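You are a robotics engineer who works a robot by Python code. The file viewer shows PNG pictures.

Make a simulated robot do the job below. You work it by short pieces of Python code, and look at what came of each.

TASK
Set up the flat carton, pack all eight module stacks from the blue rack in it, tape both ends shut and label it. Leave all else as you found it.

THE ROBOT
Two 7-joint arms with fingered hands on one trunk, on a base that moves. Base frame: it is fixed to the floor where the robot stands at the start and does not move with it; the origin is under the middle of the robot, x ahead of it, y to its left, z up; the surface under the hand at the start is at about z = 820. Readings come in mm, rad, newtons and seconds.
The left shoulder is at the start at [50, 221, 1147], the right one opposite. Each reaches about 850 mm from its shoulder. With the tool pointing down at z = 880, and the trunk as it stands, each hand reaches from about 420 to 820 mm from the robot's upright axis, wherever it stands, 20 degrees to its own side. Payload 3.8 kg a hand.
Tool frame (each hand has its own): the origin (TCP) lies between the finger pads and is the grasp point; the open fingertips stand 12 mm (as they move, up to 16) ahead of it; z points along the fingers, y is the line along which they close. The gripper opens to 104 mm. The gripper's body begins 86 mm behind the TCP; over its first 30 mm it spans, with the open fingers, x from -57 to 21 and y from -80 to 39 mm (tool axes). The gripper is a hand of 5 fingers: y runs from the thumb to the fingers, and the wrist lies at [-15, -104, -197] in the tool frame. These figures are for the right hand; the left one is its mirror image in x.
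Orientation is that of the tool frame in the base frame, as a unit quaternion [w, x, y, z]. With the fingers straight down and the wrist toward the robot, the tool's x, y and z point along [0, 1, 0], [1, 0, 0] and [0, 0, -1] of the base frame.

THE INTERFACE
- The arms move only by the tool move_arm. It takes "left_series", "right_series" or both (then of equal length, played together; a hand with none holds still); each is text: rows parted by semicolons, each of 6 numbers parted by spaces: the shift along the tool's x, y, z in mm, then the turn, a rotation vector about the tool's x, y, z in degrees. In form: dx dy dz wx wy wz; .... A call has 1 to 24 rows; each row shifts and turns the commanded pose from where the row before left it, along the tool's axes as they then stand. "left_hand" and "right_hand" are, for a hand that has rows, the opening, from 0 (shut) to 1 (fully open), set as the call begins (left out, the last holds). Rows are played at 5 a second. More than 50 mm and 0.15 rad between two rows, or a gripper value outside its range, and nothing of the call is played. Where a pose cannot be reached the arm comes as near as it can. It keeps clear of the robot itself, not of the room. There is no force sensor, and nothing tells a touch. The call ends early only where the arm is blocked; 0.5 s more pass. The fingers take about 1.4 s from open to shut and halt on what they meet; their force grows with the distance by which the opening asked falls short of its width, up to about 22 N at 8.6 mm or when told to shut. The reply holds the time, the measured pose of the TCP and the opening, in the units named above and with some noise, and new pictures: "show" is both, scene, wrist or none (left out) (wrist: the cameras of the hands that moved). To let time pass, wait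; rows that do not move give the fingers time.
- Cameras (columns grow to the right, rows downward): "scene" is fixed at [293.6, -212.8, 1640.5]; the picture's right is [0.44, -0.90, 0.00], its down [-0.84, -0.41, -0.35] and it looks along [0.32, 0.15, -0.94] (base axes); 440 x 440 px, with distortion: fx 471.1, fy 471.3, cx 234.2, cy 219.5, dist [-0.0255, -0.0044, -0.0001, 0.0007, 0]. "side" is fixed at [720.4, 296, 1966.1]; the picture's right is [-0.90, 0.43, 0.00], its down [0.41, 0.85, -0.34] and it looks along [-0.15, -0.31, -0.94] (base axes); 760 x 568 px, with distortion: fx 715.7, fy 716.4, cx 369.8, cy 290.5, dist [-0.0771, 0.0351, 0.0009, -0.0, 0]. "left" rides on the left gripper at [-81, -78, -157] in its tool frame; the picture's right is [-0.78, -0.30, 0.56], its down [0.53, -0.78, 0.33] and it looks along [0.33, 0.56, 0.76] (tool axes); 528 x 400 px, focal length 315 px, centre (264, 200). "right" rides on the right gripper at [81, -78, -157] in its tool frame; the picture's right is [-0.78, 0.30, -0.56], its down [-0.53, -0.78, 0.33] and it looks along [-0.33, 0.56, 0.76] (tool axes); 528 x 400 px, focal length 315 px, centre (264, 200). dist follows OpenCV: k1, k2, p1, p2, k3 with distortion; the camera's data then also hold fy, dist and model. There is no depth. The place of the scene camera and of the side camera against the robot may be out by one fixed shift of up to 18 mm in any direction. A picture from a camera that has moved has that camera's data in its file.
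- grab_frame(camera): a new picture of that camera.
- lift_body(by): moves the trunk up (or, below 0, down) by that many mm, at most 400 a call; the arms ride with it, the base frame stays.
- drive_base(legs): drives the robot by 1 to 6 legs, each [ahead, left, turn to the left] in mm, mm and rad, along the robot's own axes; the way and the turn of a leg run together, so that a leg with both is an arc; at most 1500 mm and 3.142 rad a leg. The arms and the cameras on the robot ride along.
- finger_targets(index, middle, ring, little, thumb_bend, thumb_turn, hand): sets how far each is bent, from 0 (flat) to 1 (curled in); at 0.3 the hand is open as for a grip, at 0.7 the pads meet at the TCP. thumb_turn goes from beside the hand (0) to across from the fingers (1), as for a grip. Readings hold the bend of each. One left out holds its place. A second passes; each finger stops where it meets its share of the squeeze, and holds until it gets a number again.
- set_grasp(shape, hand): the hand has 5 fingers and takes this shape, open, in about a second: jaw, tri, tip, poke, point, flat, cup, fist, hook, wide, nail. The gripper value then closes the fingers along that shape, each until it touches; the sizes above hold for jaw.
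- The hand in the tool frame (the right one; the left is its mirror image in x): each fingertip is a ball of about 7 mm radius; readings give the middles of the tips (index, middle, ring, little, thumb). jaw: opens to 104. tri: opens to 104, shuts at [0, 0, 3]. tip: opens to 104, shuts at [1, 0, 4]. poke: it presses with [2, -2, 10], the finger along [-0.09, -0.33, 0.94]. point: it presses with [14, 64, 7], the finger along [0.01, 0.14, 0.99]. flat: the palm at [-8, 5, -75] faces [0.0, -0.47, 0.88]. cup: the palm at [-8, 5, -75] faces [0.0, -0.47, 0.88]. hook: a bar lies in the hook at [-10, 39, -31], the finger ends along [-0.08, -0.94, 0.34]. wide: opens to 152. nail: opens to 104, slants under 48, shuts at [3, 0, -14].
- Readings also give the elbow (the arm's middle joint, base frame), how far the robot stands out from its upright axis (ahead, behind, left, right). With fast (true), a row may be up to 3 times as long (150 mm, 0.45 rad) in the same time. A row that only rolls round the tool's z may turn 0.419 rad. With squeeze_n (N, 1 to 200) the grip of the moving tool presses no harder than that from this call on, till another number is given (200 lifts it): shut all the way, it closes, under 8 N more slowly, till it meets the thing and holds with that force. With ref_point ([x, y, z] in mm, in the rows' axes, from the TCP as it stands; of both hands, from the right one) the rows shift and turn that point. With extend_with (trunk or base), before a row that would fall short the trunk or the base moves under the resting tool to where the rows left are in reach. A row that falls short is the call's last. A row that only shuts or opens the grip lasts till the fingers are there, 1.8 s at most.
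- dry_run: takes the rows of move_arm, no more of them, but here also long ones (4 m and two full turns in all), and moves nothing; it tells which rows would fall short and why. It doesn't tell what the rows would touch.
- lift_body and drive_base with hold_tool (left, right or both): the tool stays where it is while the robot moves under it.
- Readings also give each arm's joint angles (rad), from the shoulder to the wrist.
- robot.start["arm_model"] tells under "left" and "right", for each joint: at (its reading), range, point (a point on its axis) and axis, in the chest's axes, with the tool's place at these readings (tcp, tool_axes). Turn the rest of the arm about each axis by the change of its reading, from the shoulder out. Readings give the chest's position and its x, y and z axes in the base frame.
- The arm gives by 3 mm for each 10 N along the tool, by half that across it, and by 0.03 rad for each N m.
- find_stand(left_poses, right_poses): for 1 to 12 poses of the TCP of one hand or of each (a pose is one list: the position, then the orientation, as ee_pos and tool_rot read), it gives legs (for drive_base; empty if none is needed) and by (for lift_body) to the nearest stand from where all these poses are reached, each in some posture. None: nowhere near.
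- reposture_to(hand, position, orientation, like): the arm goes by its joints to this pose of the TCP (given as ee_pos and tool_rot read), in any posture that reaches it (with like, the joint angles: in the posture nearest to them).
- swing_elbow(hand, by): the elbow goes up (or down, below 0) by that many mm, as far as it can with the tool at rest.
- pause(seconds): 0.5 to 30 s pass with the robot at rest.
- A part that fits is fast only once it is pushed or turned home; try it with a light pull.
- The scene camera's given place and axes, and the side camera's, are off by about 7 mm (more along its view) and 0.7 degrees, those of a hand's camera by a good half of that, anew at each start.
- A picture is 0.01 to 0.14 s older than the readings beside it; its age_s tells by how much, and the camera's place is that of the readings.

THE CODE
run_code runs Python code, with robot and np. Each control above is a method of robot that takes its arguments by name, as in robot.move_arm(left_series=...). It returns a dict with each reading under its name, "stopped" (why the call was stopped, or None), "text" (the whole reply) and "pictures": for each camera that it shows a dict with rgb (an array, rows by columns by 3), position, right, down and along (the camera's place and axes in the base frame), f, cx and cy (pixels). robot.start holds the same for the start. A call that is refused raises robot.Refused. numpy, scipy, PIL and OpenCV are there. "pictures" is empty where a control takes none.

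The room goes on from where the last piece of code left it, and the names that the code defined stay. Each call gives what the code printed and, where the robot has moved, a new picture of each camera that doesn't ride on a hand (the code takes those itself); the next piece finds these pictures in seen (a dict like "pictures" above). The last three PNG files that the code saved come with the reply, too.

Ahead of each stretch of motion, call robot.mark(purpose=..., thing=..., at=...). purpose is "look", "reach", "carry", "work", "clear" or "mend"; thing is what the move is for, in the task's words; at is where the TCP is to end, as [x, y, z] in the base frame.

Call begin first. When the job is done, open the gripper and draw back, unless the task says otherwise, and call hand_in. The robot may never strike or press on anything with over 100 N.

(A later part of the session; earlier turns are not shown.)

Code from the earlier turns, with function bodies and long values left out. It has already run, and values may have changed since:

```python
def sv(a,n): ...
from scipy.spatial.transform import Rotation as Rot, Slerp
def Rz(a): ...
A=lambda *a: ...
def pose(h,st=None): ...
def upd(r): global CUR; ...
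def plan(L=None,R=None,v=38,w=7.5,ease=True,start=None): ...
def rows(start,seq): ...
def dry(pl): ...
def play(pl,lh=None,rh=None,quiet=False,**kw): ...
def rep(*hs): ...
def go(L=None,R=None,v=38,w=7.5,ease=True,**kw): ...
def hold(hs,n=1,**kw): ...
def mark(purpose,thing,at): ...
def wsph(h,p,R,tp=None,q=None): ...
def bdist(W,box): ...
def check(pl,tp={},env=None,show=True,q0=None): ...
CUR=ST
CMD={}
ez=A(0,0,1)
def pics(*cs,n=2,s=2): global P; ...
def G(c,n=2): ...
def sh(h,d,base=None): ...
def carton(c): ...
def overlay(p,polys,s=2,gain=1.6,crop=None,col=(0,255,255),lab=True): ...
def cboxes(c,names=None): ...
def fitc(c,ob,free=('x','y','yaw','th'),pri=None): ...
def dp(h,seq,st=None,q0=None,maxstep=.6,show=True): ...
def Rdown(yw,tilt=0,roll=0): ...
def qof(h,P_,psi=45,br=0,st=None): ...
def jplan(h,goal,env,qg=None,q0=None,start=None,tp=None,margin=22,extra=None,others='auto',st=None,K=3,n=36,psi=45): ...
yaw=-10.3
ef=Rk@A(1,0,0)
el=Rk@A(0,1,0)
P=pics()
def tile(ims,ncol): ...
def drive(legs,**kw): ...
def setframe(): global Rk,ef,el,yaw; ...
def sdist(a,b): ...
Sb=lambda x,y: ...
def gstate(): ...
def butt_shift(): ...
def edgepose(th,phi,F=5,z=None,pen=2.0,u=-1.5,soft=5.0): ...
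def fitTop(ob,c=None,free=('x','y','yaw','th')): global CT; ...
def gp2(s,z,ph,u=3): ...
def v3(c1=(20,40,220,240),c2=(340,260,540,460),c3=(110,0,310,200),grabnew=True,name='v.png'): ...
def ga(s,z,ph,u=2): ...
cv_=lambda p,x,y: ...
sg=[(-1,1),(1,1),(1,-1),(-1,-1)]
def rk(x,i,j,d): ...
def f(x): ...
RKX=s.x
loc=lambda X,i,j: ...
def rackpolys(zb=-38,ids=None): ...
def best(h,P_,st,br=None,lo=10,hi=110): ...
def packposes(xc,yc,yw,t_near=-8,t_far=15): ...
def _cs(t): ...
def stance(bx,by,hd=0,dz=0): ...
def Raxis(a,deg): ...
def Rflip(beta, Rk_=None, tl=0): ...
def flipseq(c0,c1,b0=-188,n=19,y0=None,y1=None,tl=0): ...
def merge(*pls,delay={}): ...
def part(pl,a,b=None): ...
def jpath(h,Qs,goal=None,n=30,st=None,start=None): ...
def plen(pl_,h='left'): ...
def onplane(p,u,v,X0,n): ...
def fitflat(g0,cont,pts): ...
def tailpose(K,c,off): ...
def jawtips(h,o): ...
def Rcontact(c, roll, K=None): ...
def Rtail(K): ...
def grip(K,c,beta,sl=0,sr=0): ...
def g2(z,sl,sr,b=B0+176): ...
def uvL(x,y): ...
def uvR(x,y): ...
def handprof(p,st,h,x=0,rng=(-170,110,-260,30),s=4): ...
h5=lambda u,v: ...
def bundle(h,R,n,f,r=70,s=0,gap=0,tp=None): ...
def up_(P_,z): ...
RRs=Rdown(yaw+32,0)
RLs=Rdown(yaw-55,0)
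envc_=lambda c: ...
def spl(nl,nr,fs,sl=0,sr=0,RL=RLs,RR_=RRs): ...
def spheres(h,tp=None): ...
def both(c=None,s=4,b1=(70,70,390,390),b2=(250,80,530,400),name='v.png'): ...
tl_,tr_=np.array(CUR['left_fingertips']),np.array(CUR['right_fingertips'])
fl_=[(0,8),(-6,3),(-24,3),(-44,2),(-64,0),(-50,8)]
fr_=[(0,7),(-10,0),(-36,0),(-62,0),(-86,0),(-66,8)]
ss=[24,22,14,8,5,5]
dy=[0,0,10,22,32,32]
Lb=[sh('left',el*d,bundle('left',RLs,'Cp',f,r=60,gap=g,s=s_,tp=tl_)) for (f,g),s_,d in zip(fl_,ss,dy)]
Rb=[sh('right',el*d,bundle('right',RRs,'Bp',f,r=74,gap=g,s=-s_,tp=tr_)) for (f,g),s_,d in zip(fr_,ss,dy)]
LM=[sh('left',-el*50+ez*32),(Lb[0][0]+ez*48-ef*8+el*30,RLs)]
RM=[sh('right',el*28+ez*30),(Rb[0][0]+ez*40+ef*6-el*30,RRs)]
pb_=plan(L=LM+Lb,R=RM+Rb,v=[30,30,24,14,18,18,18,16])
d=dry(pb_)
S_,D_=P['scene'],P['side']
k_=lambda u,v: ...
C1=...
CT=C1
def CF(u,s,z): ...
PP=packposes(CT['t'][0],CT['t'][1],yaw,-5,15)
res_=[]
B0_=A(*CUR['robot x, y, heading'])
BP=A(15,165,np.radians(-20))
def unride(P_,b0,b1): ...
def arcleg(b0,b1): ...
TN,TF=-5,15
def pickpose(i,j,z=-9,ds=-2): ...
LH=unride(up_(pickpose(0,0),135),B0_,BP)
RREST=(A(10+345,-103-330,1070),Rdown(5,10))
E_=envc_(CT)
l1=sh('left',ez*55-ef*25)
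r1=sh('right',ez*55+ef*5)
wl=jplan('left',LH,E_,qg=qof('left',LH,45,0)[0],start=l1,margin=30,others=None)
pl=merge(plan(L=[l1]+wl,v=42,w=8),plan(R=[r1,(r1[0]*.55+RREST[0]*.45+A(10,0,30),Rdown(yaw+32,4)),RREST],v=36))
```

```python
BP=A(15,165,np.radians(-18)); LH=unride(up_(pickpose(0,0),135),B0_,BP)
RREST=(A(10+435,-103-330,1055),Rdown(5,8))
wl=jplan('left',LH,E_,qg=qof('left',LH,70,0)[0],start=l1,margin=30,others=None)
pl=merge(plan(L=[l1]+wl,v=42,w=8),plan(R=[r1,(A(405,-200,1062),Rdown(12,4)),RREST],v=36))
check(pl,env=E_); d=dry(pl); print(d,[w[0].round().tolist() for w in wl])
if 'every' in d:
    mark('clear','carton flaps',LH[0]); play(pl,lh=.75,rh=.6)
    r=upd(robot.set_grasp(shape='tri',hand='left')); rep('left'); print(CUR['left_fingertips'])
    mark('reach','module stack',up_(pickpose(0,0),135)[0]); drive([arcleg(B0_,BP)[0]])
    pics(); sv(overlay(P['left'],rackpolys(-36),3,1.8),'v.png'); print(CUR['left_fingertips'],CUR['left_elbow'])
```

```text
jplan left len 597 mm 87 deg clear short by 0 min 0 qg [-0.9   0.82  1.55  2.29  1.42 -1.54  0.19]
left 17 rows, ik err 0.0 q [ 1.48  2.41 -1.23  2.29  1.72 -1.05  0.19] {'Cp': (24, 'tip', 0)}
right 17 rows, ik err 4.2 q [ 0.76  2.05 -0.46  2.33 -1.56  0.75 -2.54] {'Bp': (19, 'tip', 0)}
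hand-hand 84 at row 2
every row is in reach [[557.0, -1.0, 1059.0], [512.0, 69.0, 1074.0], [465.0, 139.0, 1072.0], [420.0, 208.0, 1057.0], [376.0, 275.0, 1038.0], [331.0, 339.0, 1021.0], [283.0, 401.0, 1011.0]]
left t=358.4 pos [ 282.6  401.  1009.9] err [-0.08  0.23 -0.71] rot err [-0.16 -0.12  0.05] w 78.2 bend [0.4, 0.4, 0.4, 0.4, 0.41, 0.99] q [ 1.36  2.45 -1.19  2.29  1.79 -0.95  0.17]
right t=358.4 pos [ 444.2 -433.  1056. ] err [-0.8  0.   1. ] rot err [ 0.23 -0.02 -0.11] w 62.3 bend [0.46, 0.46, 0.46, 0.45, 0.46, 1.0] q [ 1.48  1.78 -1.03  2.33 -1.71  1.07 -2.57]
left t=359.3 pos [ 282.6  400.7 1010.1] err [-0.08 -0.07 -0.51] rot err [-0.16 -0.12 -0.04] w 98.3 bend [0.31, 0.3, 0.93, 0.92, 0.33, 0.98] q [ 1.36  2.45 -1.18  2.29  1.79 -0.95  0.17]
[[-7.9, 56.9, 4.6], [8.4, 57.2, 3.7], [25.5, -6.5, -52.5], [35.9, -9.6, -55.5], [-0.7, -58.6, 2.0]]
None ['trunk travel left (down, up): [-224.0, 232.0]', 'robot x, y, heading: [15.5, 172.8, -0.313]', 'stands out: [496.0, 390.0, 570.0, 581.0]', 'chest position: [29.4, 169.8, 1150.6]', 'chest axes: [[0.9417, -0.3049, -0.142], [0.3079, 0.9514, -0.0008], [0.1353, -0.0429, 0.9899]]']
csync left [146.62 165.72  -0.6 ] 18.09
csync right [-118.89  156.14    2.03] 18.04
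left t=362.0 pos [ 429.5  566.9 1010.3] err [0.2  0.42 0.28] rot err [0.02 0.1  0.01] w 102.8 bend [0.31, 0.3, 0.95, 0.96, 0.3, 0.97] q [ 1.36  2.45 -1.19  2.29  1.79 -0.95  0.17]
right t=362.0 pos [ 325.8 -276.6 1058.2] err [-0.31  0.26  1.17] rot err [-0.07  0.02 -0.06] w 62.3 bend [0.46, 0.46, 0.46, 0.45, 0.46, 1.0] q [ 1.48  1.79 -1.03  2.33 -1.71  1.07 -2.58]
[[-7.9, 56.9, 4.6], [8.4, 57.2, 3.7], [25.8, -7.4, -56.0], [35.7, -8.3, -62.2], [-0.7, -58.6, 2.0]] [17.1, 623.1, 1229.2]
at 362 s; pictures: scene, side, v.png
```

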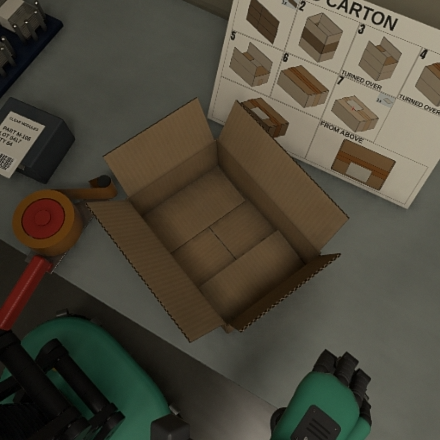

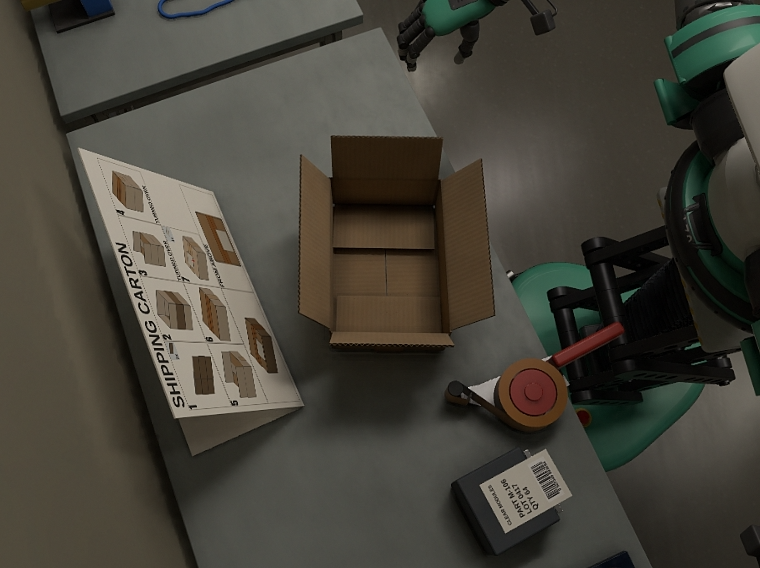

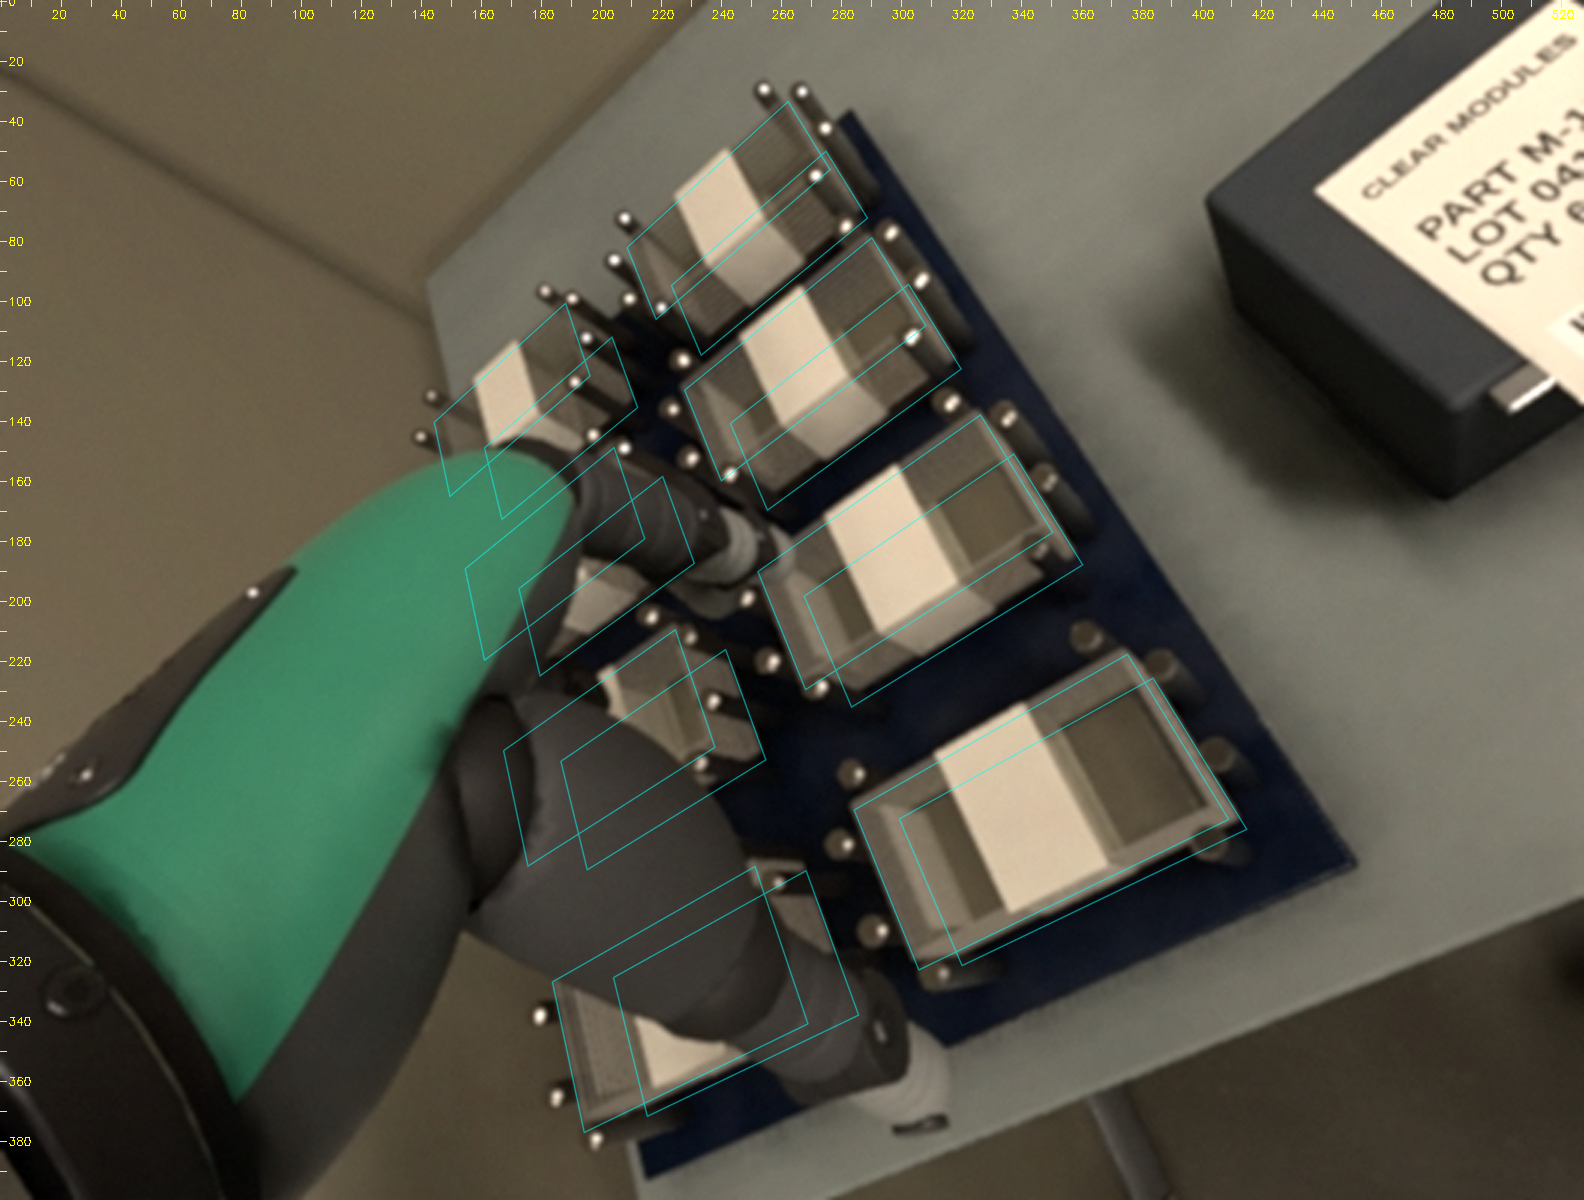

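```python
S_,D_=P['scene'],P['side']
C1=fitc(CT,[(S_,'C',3,217.5,141.5),(S_,'C',2,318,254),(S_,'Ap',3,103,155),(S_,'Ap',2,197,98),(S_,'Bp',2,88,201),(S_,'Bp',3,190,342),(S_,'Cp',3,236,100),(S_,'Cp',2,348,217),(S_,'Dp',3,340,254),(S_,'Dp',2,243,331),
 (D_,'Dp',3,331,137),(D_,'Dp',2,441.5,138),(D_,'Cp',2,300,155),(D_,'Cp',3,299,315),(D_,'Bp',3,482,159),(D_,'Bp',2,494,315),(D_,'Ap',2,330,343),(D_,'Ap',3,454,345)],free=('x','y','z','yaw','th','Ap','Bp','Cp','Dp'))
CT=C1; setframe(); both(CT,3)
```

```text
fit rms 1.14 t [503.96 -71.39 867.97] th 88.2 {'x': 7.3, 'y': -3.0, 'z': -2.6, 'yaw': -3.2, 'th': 0.4, 'Ap': 0.5, 'Bp': 17.7, 'Cp': 17.5, 'Dp': -0.1}
yaw -24.8 [503.96 -71.39 867.97] {'Am': 90, 'Dm': 90, 'Bm': 90, 'Cm': 90, 'Bp': np.float64(-37.760019293275036), 'Cp': np.float64(-27.18161869756066), 'Ap': np.float64(-26.176061788927537), 'Dp': np.float64(-18.17364620839891)} 88.2
at 362 s; pictures: v.png
```

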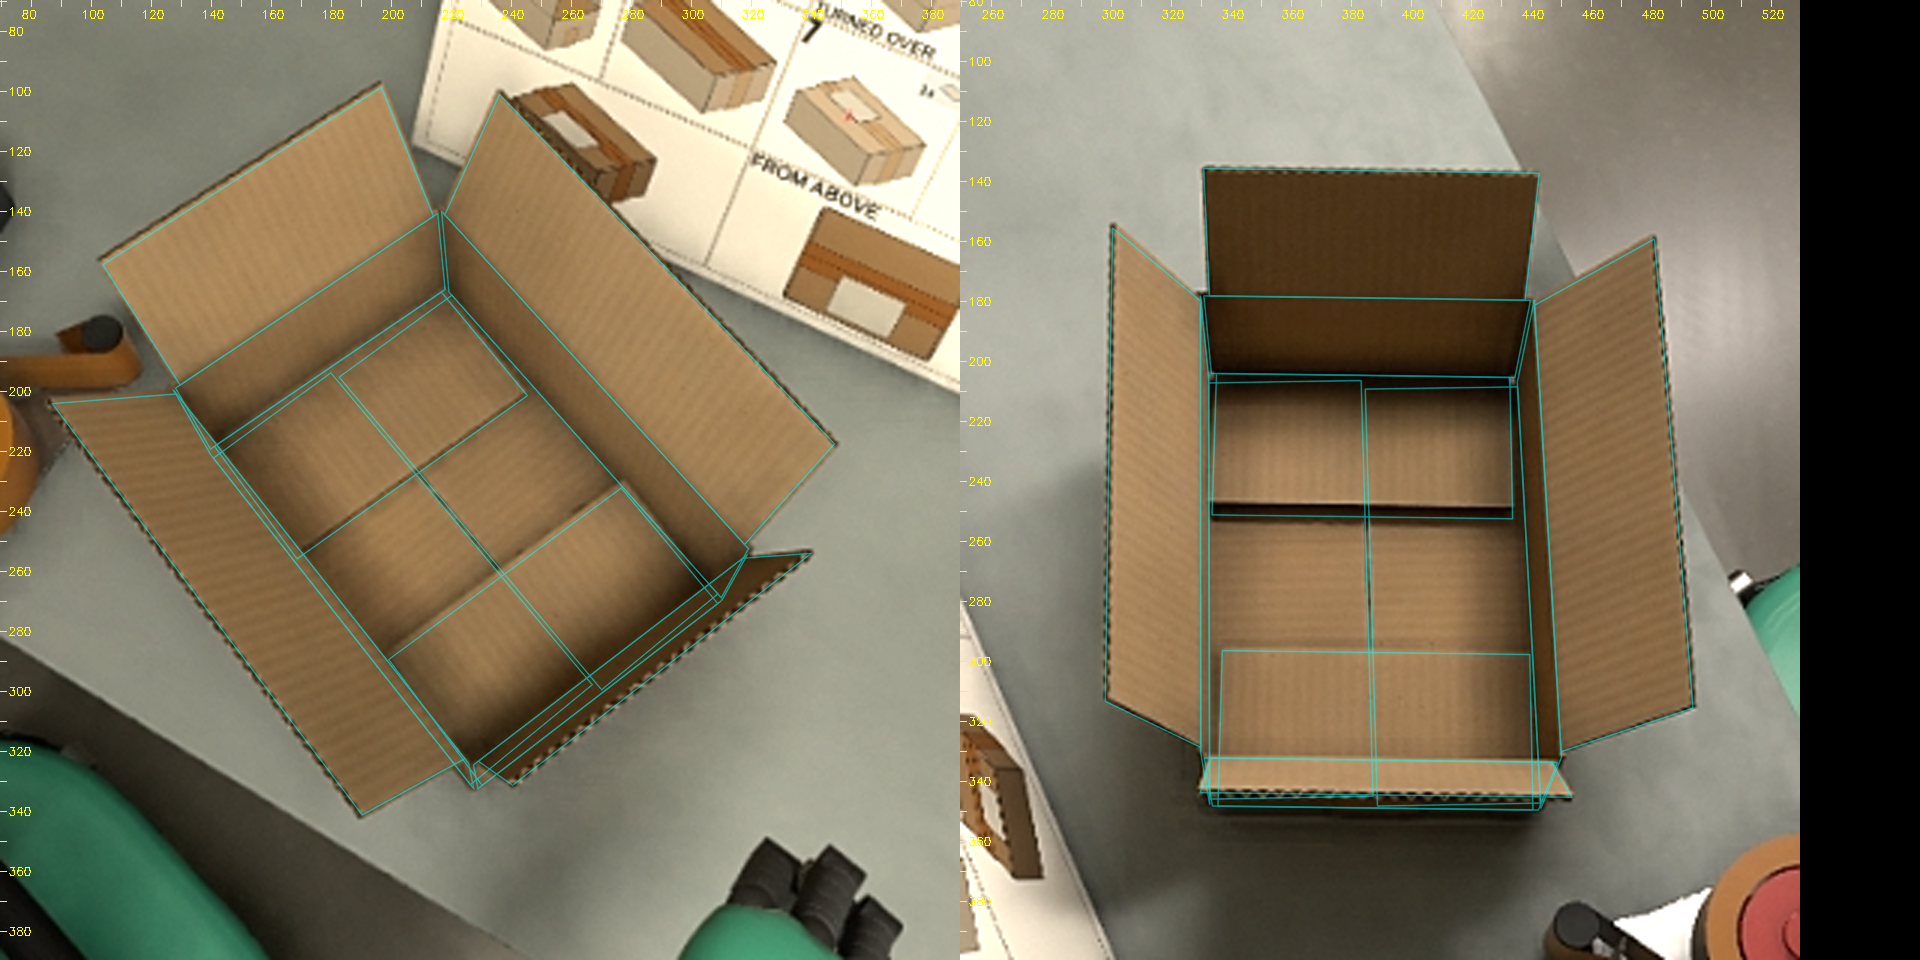

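```python
CT['t'][2]=872
TN,TF=-5,12
GZ={TN:-11.,TF:-13.}
def pickpose(i,j):
    t=TN if i<2 else TF; return (rk(RKX,i,j,(0,0,GZ[t])),Rdown(RKX[3],t))
SL={'R':-50.,'L':64.}; UR={TN:-41.,TF:35.}; FLOOR=8.5; HST=36.
def placepose(i,col,layer,du=0,ds=0,dz=0):
    t=TN if i<2 else TF; return (CF(UR[t]+du,SL[col]+ds,FLOOR+HST*(layer+1)+GZ[t]+dz+1),Rdown(yaw,t))
JOBS=[(0,0,'R',0),(1,0,'L',0),(2,0,'R',0),(3,0,'L',0),(0,1,'R',1),(1,1,'L',1),(2,1,'R',1),(3,1,'L',1)]
def tritips(w): 
    y=w/2+7; return np.array([[-8,y,5],[8.4,y,4.5],[26,-7,-56],[36,-8,-62],[-.7,-y,3]])
def Rmix(Ra,Rb,t): return Rot.from_rotvec(t*Rot.from_matrix(Rb@Ra.T).as_rotvec()).as_matrix()@Ra
def carry_wps(pk,pl_,col):
    a=up_(pk,52); s_=(pl_[0]-CF(0,0,0))@el; u_=(pl_[0]-CF(0,0,0))@ef
    over=CF(u_*.6,190,0); over[2]=1040
    m=a[0]*.5+over*.5; m[2]=1012
    top=CF(u_*.85,s_+(0 if col=='L' else 28),0); top[2]=1022 if col=='L' else 995
    pre=pl_[0]+A(0,0,0); pre[2]=968 if col=='L' else 950
    return [a,(m,Rmix(pk[1],pl_[1],.45)),(over,Rmix(pk[1],pl_[1],.9)),(top,pl_[1]),(pre,pl_[1])]
def stackbox(T,t): # stack held at tool pose T
    R0=Rdown(0,t); R=T[1]@R0.T; return (T[0]+R@A(0,0,-GZ[t]-18),R,A(28,53,18))
def boxpts(b):
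    g=np.array([[x,y,z] for x in (-1,0,1) for y in (-1,-.5,0,.5,1) for z in (-1,1)]); return np.c_[b[0]+(g*b[2])@b[1].T,np.zeros(len(g))]
def scheck(seq,t,env):
    o={}
    for k,T in enumerate(seq):
        X=boxpts(stackbox(T,t))
        for n,b in env.items():
            d=bdist(X,b).min()
            if d<o.get(n,(1e9,))[0]: o[n]=(round(float(d)),k)
    return {n:x for n,x in o.items() if x[0]<25}
E_={k:v for k,v in envc_(CT).items() if k not in('rack','table')}
for i,j,col,lay in JOBS:
    pk=pickpose(i,j); pp=placepose(i,col,lay); t=TN if i<2 else TF
    p_=plan(L=carry_wps(pk,pp,col)+[pp],v=[22,44,44,36,30,22],w=7,start={'left':pk})
    q,m=dp('left',p_['left'],show=False)
    print((i,j,col,lay),len(p_['left']),'margin %.2f'%m.min(),scheck(p_['left'],t,E_)); check(p_,tp={'left':tritips(56)},env=E_,q0={'left':qof('left',pk,50,0)[0]})
```

```text
(0, 0, 'R', 0) 27 margin 0.07 {'D': (24, 22), 'Dp': (24, 23), 'B': (20, 22), 'Bp': (21, 21), 'Ap': (8, 15)}
left 27 rows, ik err 294.3 q [-1.11  2.53  1.19  1.83  1.04 -1.18  1.74] {'Dp': (13, 'cam', 26), 'B': (6, 'ttip', 26), 'Bp': (8, 'ttip', 22), 'Ap': (22, 'tip', 14)}
hand-hand 91 at row 20
(1, 0, 'L', 0) 25 margin 0.26 {'B': (20, 20), 'Bp': (21, 19), 'A': (13, 24), 'Ap': (11, 15)}
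left 25 rows, ik err 141.1 q [-1.11  2.53  1.1   1.87  1.05 -1.05  1.57] {'B': (6, 'ttip', 24), 'Bp': (7, 'ttip', 20), 'A': (10, 'finger', 24), 'Ap': (10, 'finger', 24)}
hand-hand 164 at row 17
(2, 0, 'R', 0) 27 margin 0.29 {'Ap': (9, 15)}
left 27 rows, ik err 349.1 q [-1.11  2.53  1.13  1.79  0.67 -1.2   1.91] {'C': (-3, 'finger', 26), 'Cp': (-2, 'finger', 24), 'Dp': (-3, 'cam', 26), 'B': (30, 'flange', 26), 'Bp': (-5, 'wrist', 26), 'Ap': (25, 'ttip', 14)}
hand-hand 91 at row 21
(3, 0, 'L', 0) 26 margin 0.29 {'A': (10, 21), 'Ap': (11, 22)}
left 26 rows, ik err 0.2 q [ 0.98  0.31 -1.08  1.68  0.18 -1.32  0.98] {'disp': (41, 'forearm', 25), 'C': (-3, 'finger', 25), 'Cp': (-1, 'finger', 23), 'B': (30, 'flange', 25), 'Bp': (-8, 'forearm', 25), 'A': (9, 'finger', 25), 'Ap': (9, 'finger', 25)}
hand-hand 179 at row 17
(0, 1, 'R', 1) 29 margin 0.19 {'D': (24, 25), 'Dp': (24, 25), 'B': (20, 25), 'Bp': (21, 25), 'Ap': (10, 18)}
left 29 rows, ik err 276.2 q [-1.11  2.53  1.26  1.82  1.11 -1.23  1.68] {'Dp': (39, 'cam', 28), 'B': (6, 'ttip', 28), 'Bp': (6, 'ttip', 26), 'Ap': (23, 'tip', 17)}
hand-hand 91 at row 24
(1, 1, 'L', 1) 27 margin 0.28 {'B': (20, 23), 'Bp': (21, 23), 'A': (13, 26), 'Ap': (13, 16)}
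left 27 rows, ik err 118.6 q [-1.11  2.53  1.17  1.87  1.12 -1.11  1.5 ] {'B': (6, 'ttip', 26), 'Bp': (6, 'ttip', 24), 'A': (22, 'finger', 26), 'Ap': (21, 'finger', 26)}
hand-hand 164 at row 20
(2, 1, 'R', 1) 29 margin 0.28 {'Ap': (12, 18)}
left 29 rows, ik err 327.2 q [-1.11  2.53  1.19  1.79  0.74 -1.22  1.84] {'C': (-3, 'finger', 28), 'Cp': (-3, 'finger', 28), 'Dp': (12, 'cam', 28), 'Bp': (22, 'wrist', 28), 'Ap': (20, 'ttip', 17)}
hand-hand 92 at row 24
(3, 1, 'L', 1) 27 margin 0.29 {'A': (10, 23), 'Ap': (11, 23)}
left 27 rows, ik err 0.3 q [ 1.1   0.34 -1.13  1.72  0.28 -1.37  1.03] {'C': (-3, 'finger', 26), 'Cp': (-3, 'finger', 26), 'Bp': (22, 'wrist', 26), 'A': (23, 'finger', 26), 'Ap': (20, 'ttip', 17)}
hand-hand 176 at row 20
at 362 s; pictures: none, as the robot has not moved
```

```python
SL={'R':-46.,'L':66.}; UR={TN:-41.,TF:33.}
def carry_wps(pk,pl_,col):
    a=up_(pk,52); s_=(pl_[0]-CF(0,0,0))@el; u_=(pl_[0]-CF(0,0,0))@ef
    over=CF(u_*.6,195,0); over[2]=1048
    m=a[0]*.5+over*.5; m[2]=1018
    top=CF(u_*.85,s_-3 if col=='L' else s_+32,0); top[2]=1028 if col=='L' else 1000
    pre=pl_[0].copy(); pre[2]=970 if col=='L' else 948
    return [a,(m,Rmix(pk[1],pl_[1],.45)),(over,Rmix(pk[1],pl_[1],.9)),(top,pl_[1]),(pre,pl_[1])]
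i,j,col,lay=JOBS[0]; pk=pickpose(i,j); pp=placepose(i,col,lay)
W=[pk]+carry_wps(pk,pp,col)+[pp]
print(robot.dry_run(left_series=rows(CMD['left'],W))['text'])
p_=plan(L=W[1:],v=[22,44,44,36,30,22],w=7,start={'left':pk}); print(scheck(p_['left'],TN,E_))
```

```text
every row is in reach
left fingertips at the last pose, as now bent (base frame): [[494.0, -127.0, 846.0], [503.0, -112.0, 846.0], [456.0, -73.0, 910.0], [460.0, -62.0, 917.0], [394.0, -72.0, 858.0]]
{'B': (20, 22), 'Bp': (21, 23), 'Ap': (15, 15)}
at 362 s; pictures: scene, side
```

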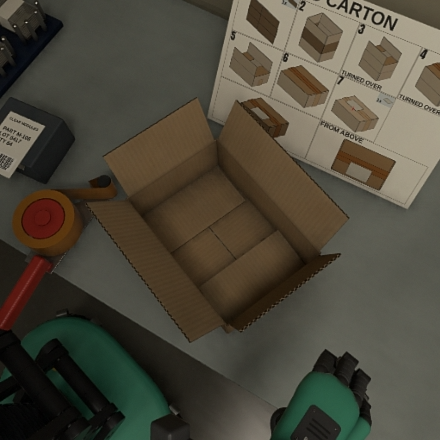

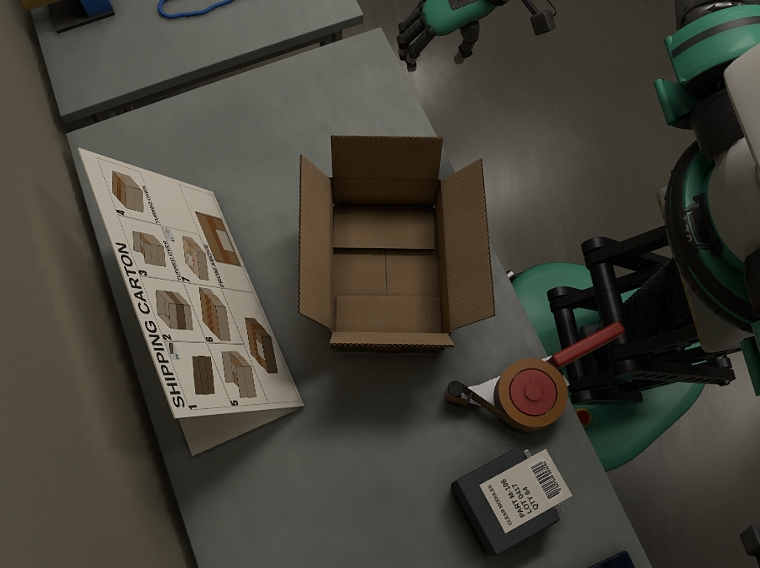

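```python
def grasp(sq=12):
    r=upd(robot.move_arm(left_series='0 0 0 0 0 0',left_hand=0.0,squeeze_n=sq)); rep('left'); print(np.round(CUR['left_fingertips']).tolist(),r['stopped'])
mark('reach','module stack',pk[0]); go(L=[up_(pk,40),pk],v=[34,20],lh=.72)
grasp()
pGr=G('left',2)
mark('carry','module stack',pp[0]); go(L=[up_(pk,52)],v=20)
pLf=G('left',2)
def stackpoly(T,t):
    c,R,hs=stackbox(T,t); return {z:np.array([c+R@A(a*28,b*53,z*18) for a,b in sg]) for z in (-1,1)}
sv(tile([overlay(pGr,rackpolys(-36,[(0,0)]),2,1.8),overlay(pLf,stackpoly(pose('left'),TN),2,1.8)],2),'v.png')
```

```text
left t=363.7 pos [429.5 560.9 873.4] err [-0.73 -0.62 -0.21] rot err [-0.15  0.03 -0.02] w 74.1 bend [0.41, 0.41, 0.95, 0.96, 0.42, 0.99] q [ 1.26  2.33 -1.57  2.31  1.36 -0.58  0.39]
left t=365.6 pos [429.4 560.9 873.6] err [-0.83 -0.62 -0.01] rot err [-0.15  0.03 -0.02] w 49.5 bend [0.5, 0.5, 0.99, 1.0, 0.51, 1.0] q [ 1.26  2.33 -1.57  2.31  1.36 -0.58  0.39]
[[-8.0, 34.0, 4.0], [8.0, 33.0, 4.0], [25.0, -7.0, -61.0], [36.0, -8.0, -66.0], [0.0, -33.0, 3.0]] None
left t=367.0 pos [430.5 561.4 925. ] err [ 0.27 -0.12 -0.61] rot err [-0.15  0.03 -0.02] w 49.4 bend [0.5, 0.5, 1.0, 1.0, 0.51, 1.0] q [ 1.28  2.4  -1.42  2.33  1.56 -0.7   0.27]
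at 367 s; pictures: scene, side
```

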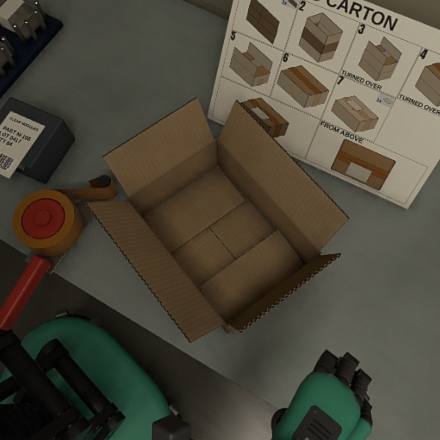

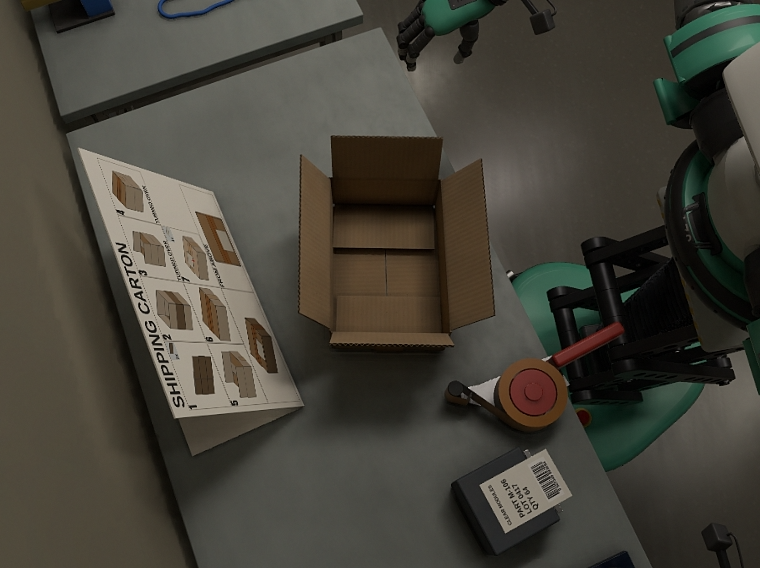

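View /workdir/runs/start0/v.png

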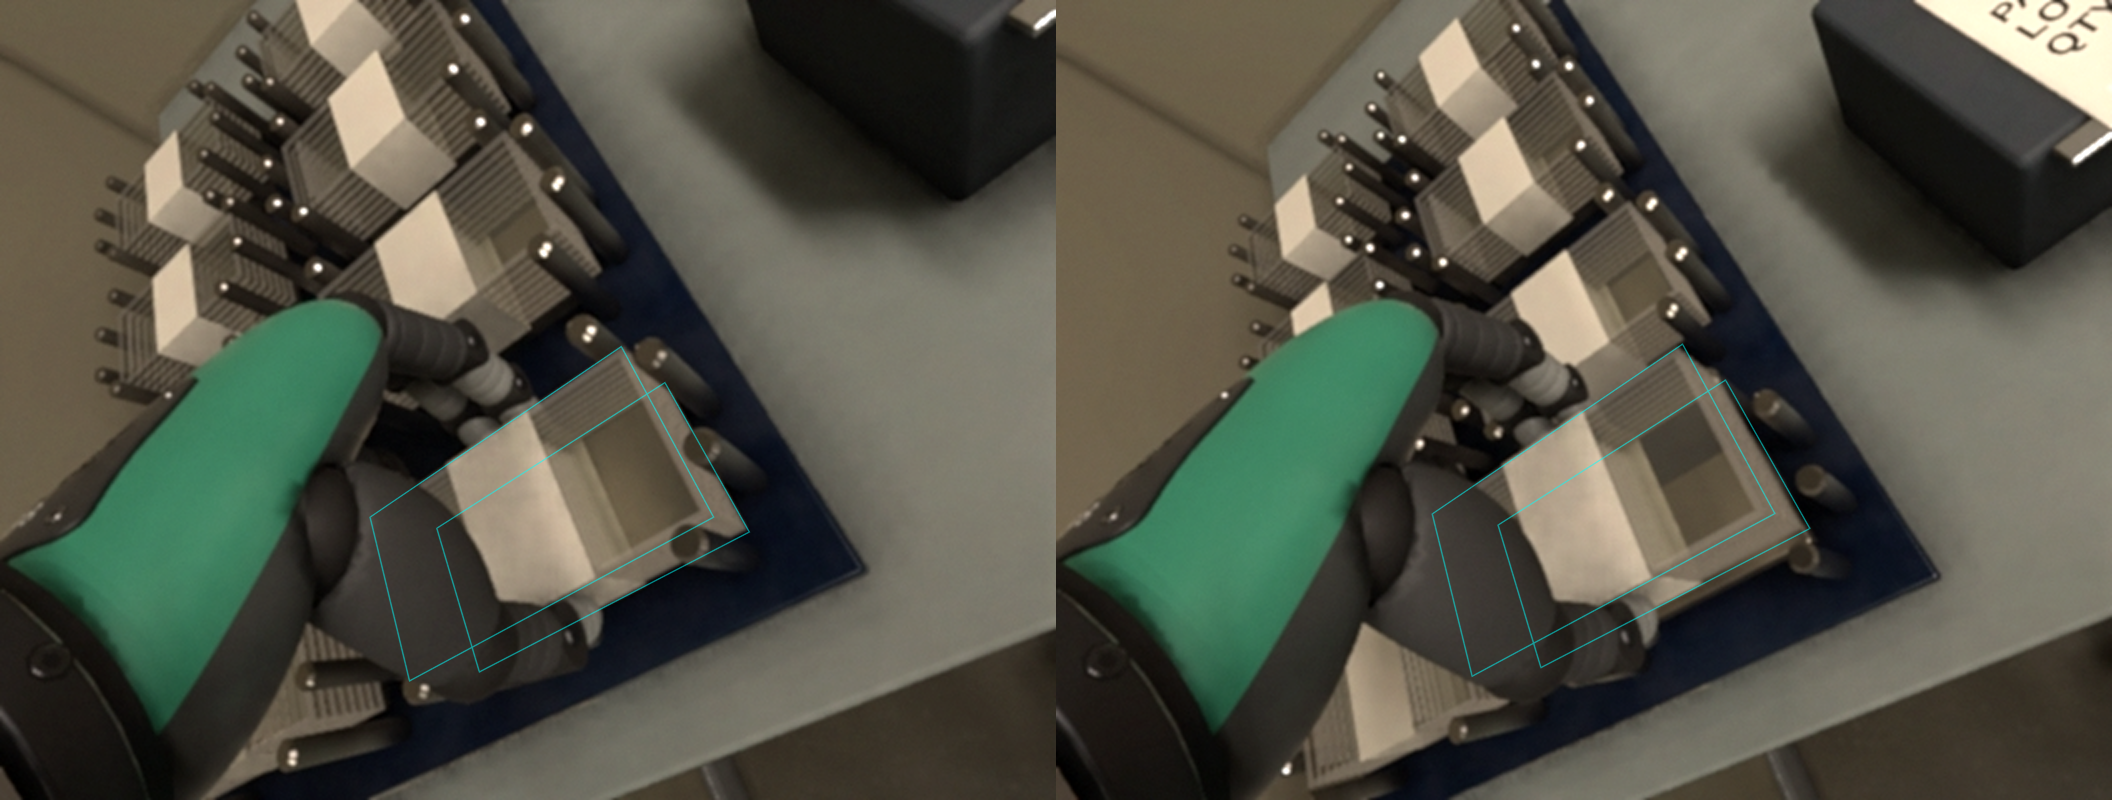

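```python
W=carry_wps(pk,pp,col)
p_=plan(L=W[1:],v=[44,44,36,28],w=7); d=dry(p_); print(d); assert 'every' in d
play(p_); print(CUR['left_elbow'])
pics()
pol={**carton(CT),**stackpoly(pose('left'),TN)}
sv(overlay(P['left'],pol,3,1.8),'v.png')
sv(tile([overlay(P['scene'],stackpoly(pose('left'),TN),3,1.8,(70,70,390,390)),overlay(P['side'],stackpoly(pose('left'),TN),3,1.8,(250,80,570,400))],2),'w.png')
```

```text
every row is in reach
left t=371.6 pos [449.2 -96.4 947.7] err [ 1.76 -0.46 -0.3 ] rot err [ 0.15  0.03 -0.04] w 49.3 bend [0.51, 0.51, 1.0, 1.0, 0.52, 1.0] q [ 1.5   0.09 -1.33  1.58  0.81 -1.64  1.24]
[407.8, 278.1, 1087.6]
at 372 s; pictures: scene, side, v.png, w.png
```

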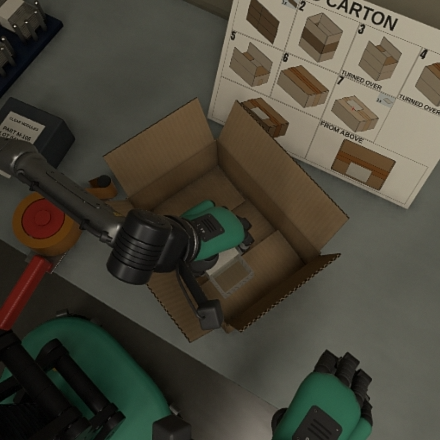

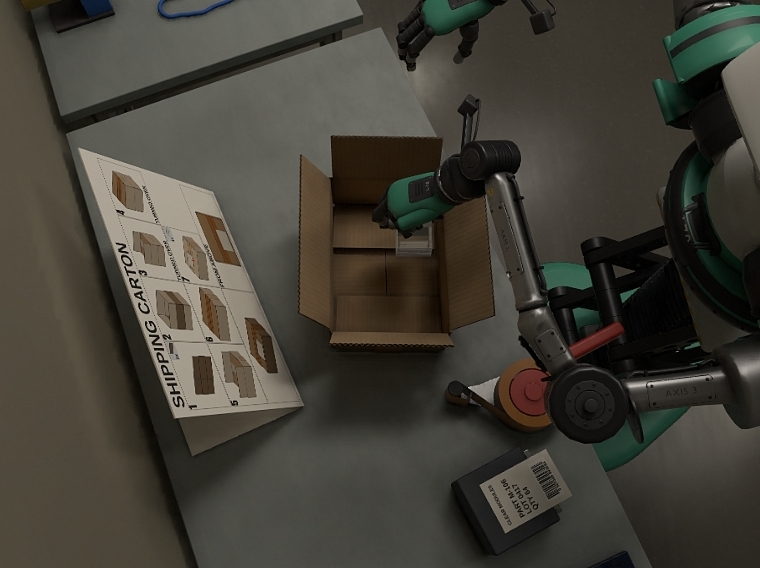

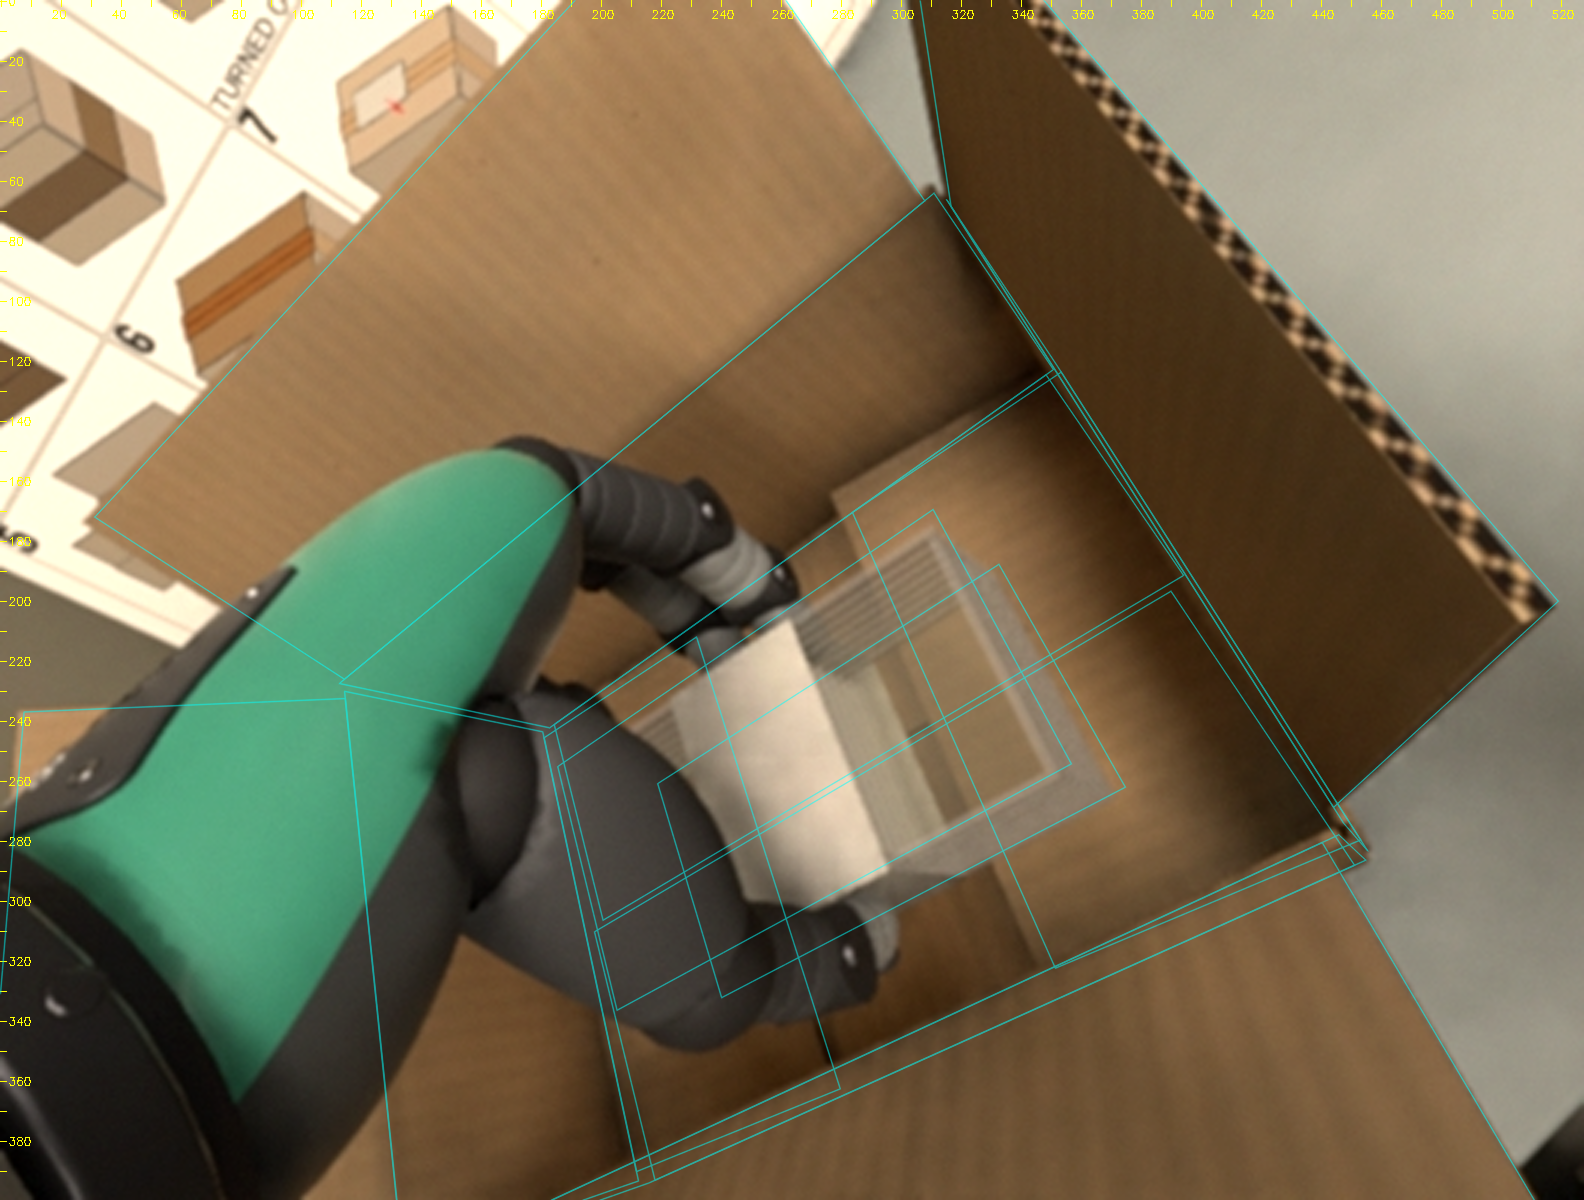

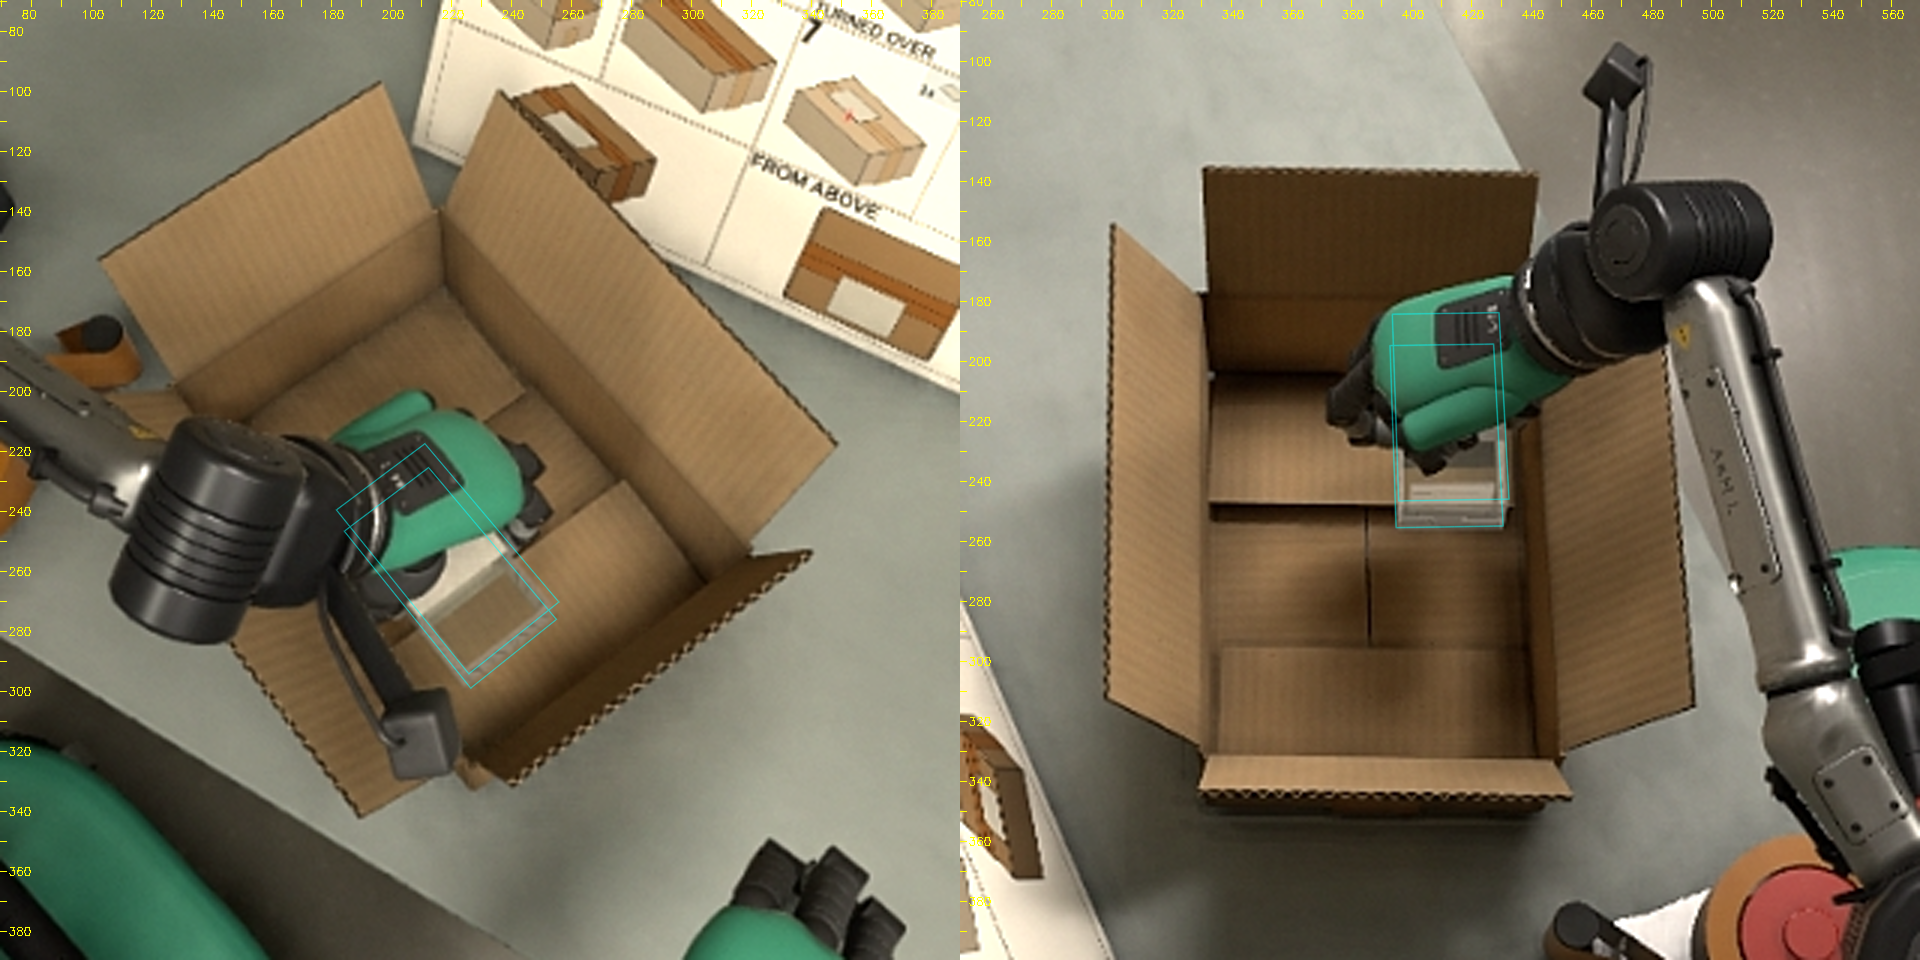

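```python
pp=placepose(0,'R',0,ds=-14)
p_=plan(L=[up_(pp,28),pp],v=[28,12]); check(p_,env=E_); print(scheck(p_['left'],TN,E_))
mark('carry','module stack',pp[0]); play(p_)
pA_=G('left',2)
mark('clear','module stack',pp[0]); hold(['left'],1,lh=.60)
pB_=G('left',2)
sv(tile([overlay(pA_,stackpoly(pose('left'),TN),2,2.2),overlay(pB_,stackpoly(pose('left'),TN),2,2.2)],2),'v.png')
```

```text
left 6 rows, ik err 0.2 q [ 1.31  0.05 -1.39  1.51  0.62 -1.52  1.26] {'Dp': (7, 'cam', 5), 'B': (8, 'ttip', 5), 'Bp': (10, 'ttip', 1)}
hand-hand 97 at row 0
{'D': (14, 2), 'Dp': (18, 1), 'B': (20, 0), 'Bp': (21, 1)}
left t=373.3 pos [ 442.  -109.6  854.5] err [ 0.44 -0.95  0.  ] rot err [ 0.15  0.03 -0.04] w 49.3 bend [0.5, 0.51, 1.0, 1.0, 0.52, 1.0] q [ 1.36  0.05 -1.45  1.5   0.68 -1.49  1.3 ]
left t=374.8 pos [ 443.5 -109.8  853.3] err [ 1.94 -1.15 -1.2 ] rot err [ 0.15  0.03 -0.04] w 65.3 bend [0.46, 0.46, 0.96, 0.97, 0.44, 1.0] q [ 1.36  0.05 -1.45  1.5   0.68 -1.49  1.3 ]
at 375 s; pictures: scene, side
```

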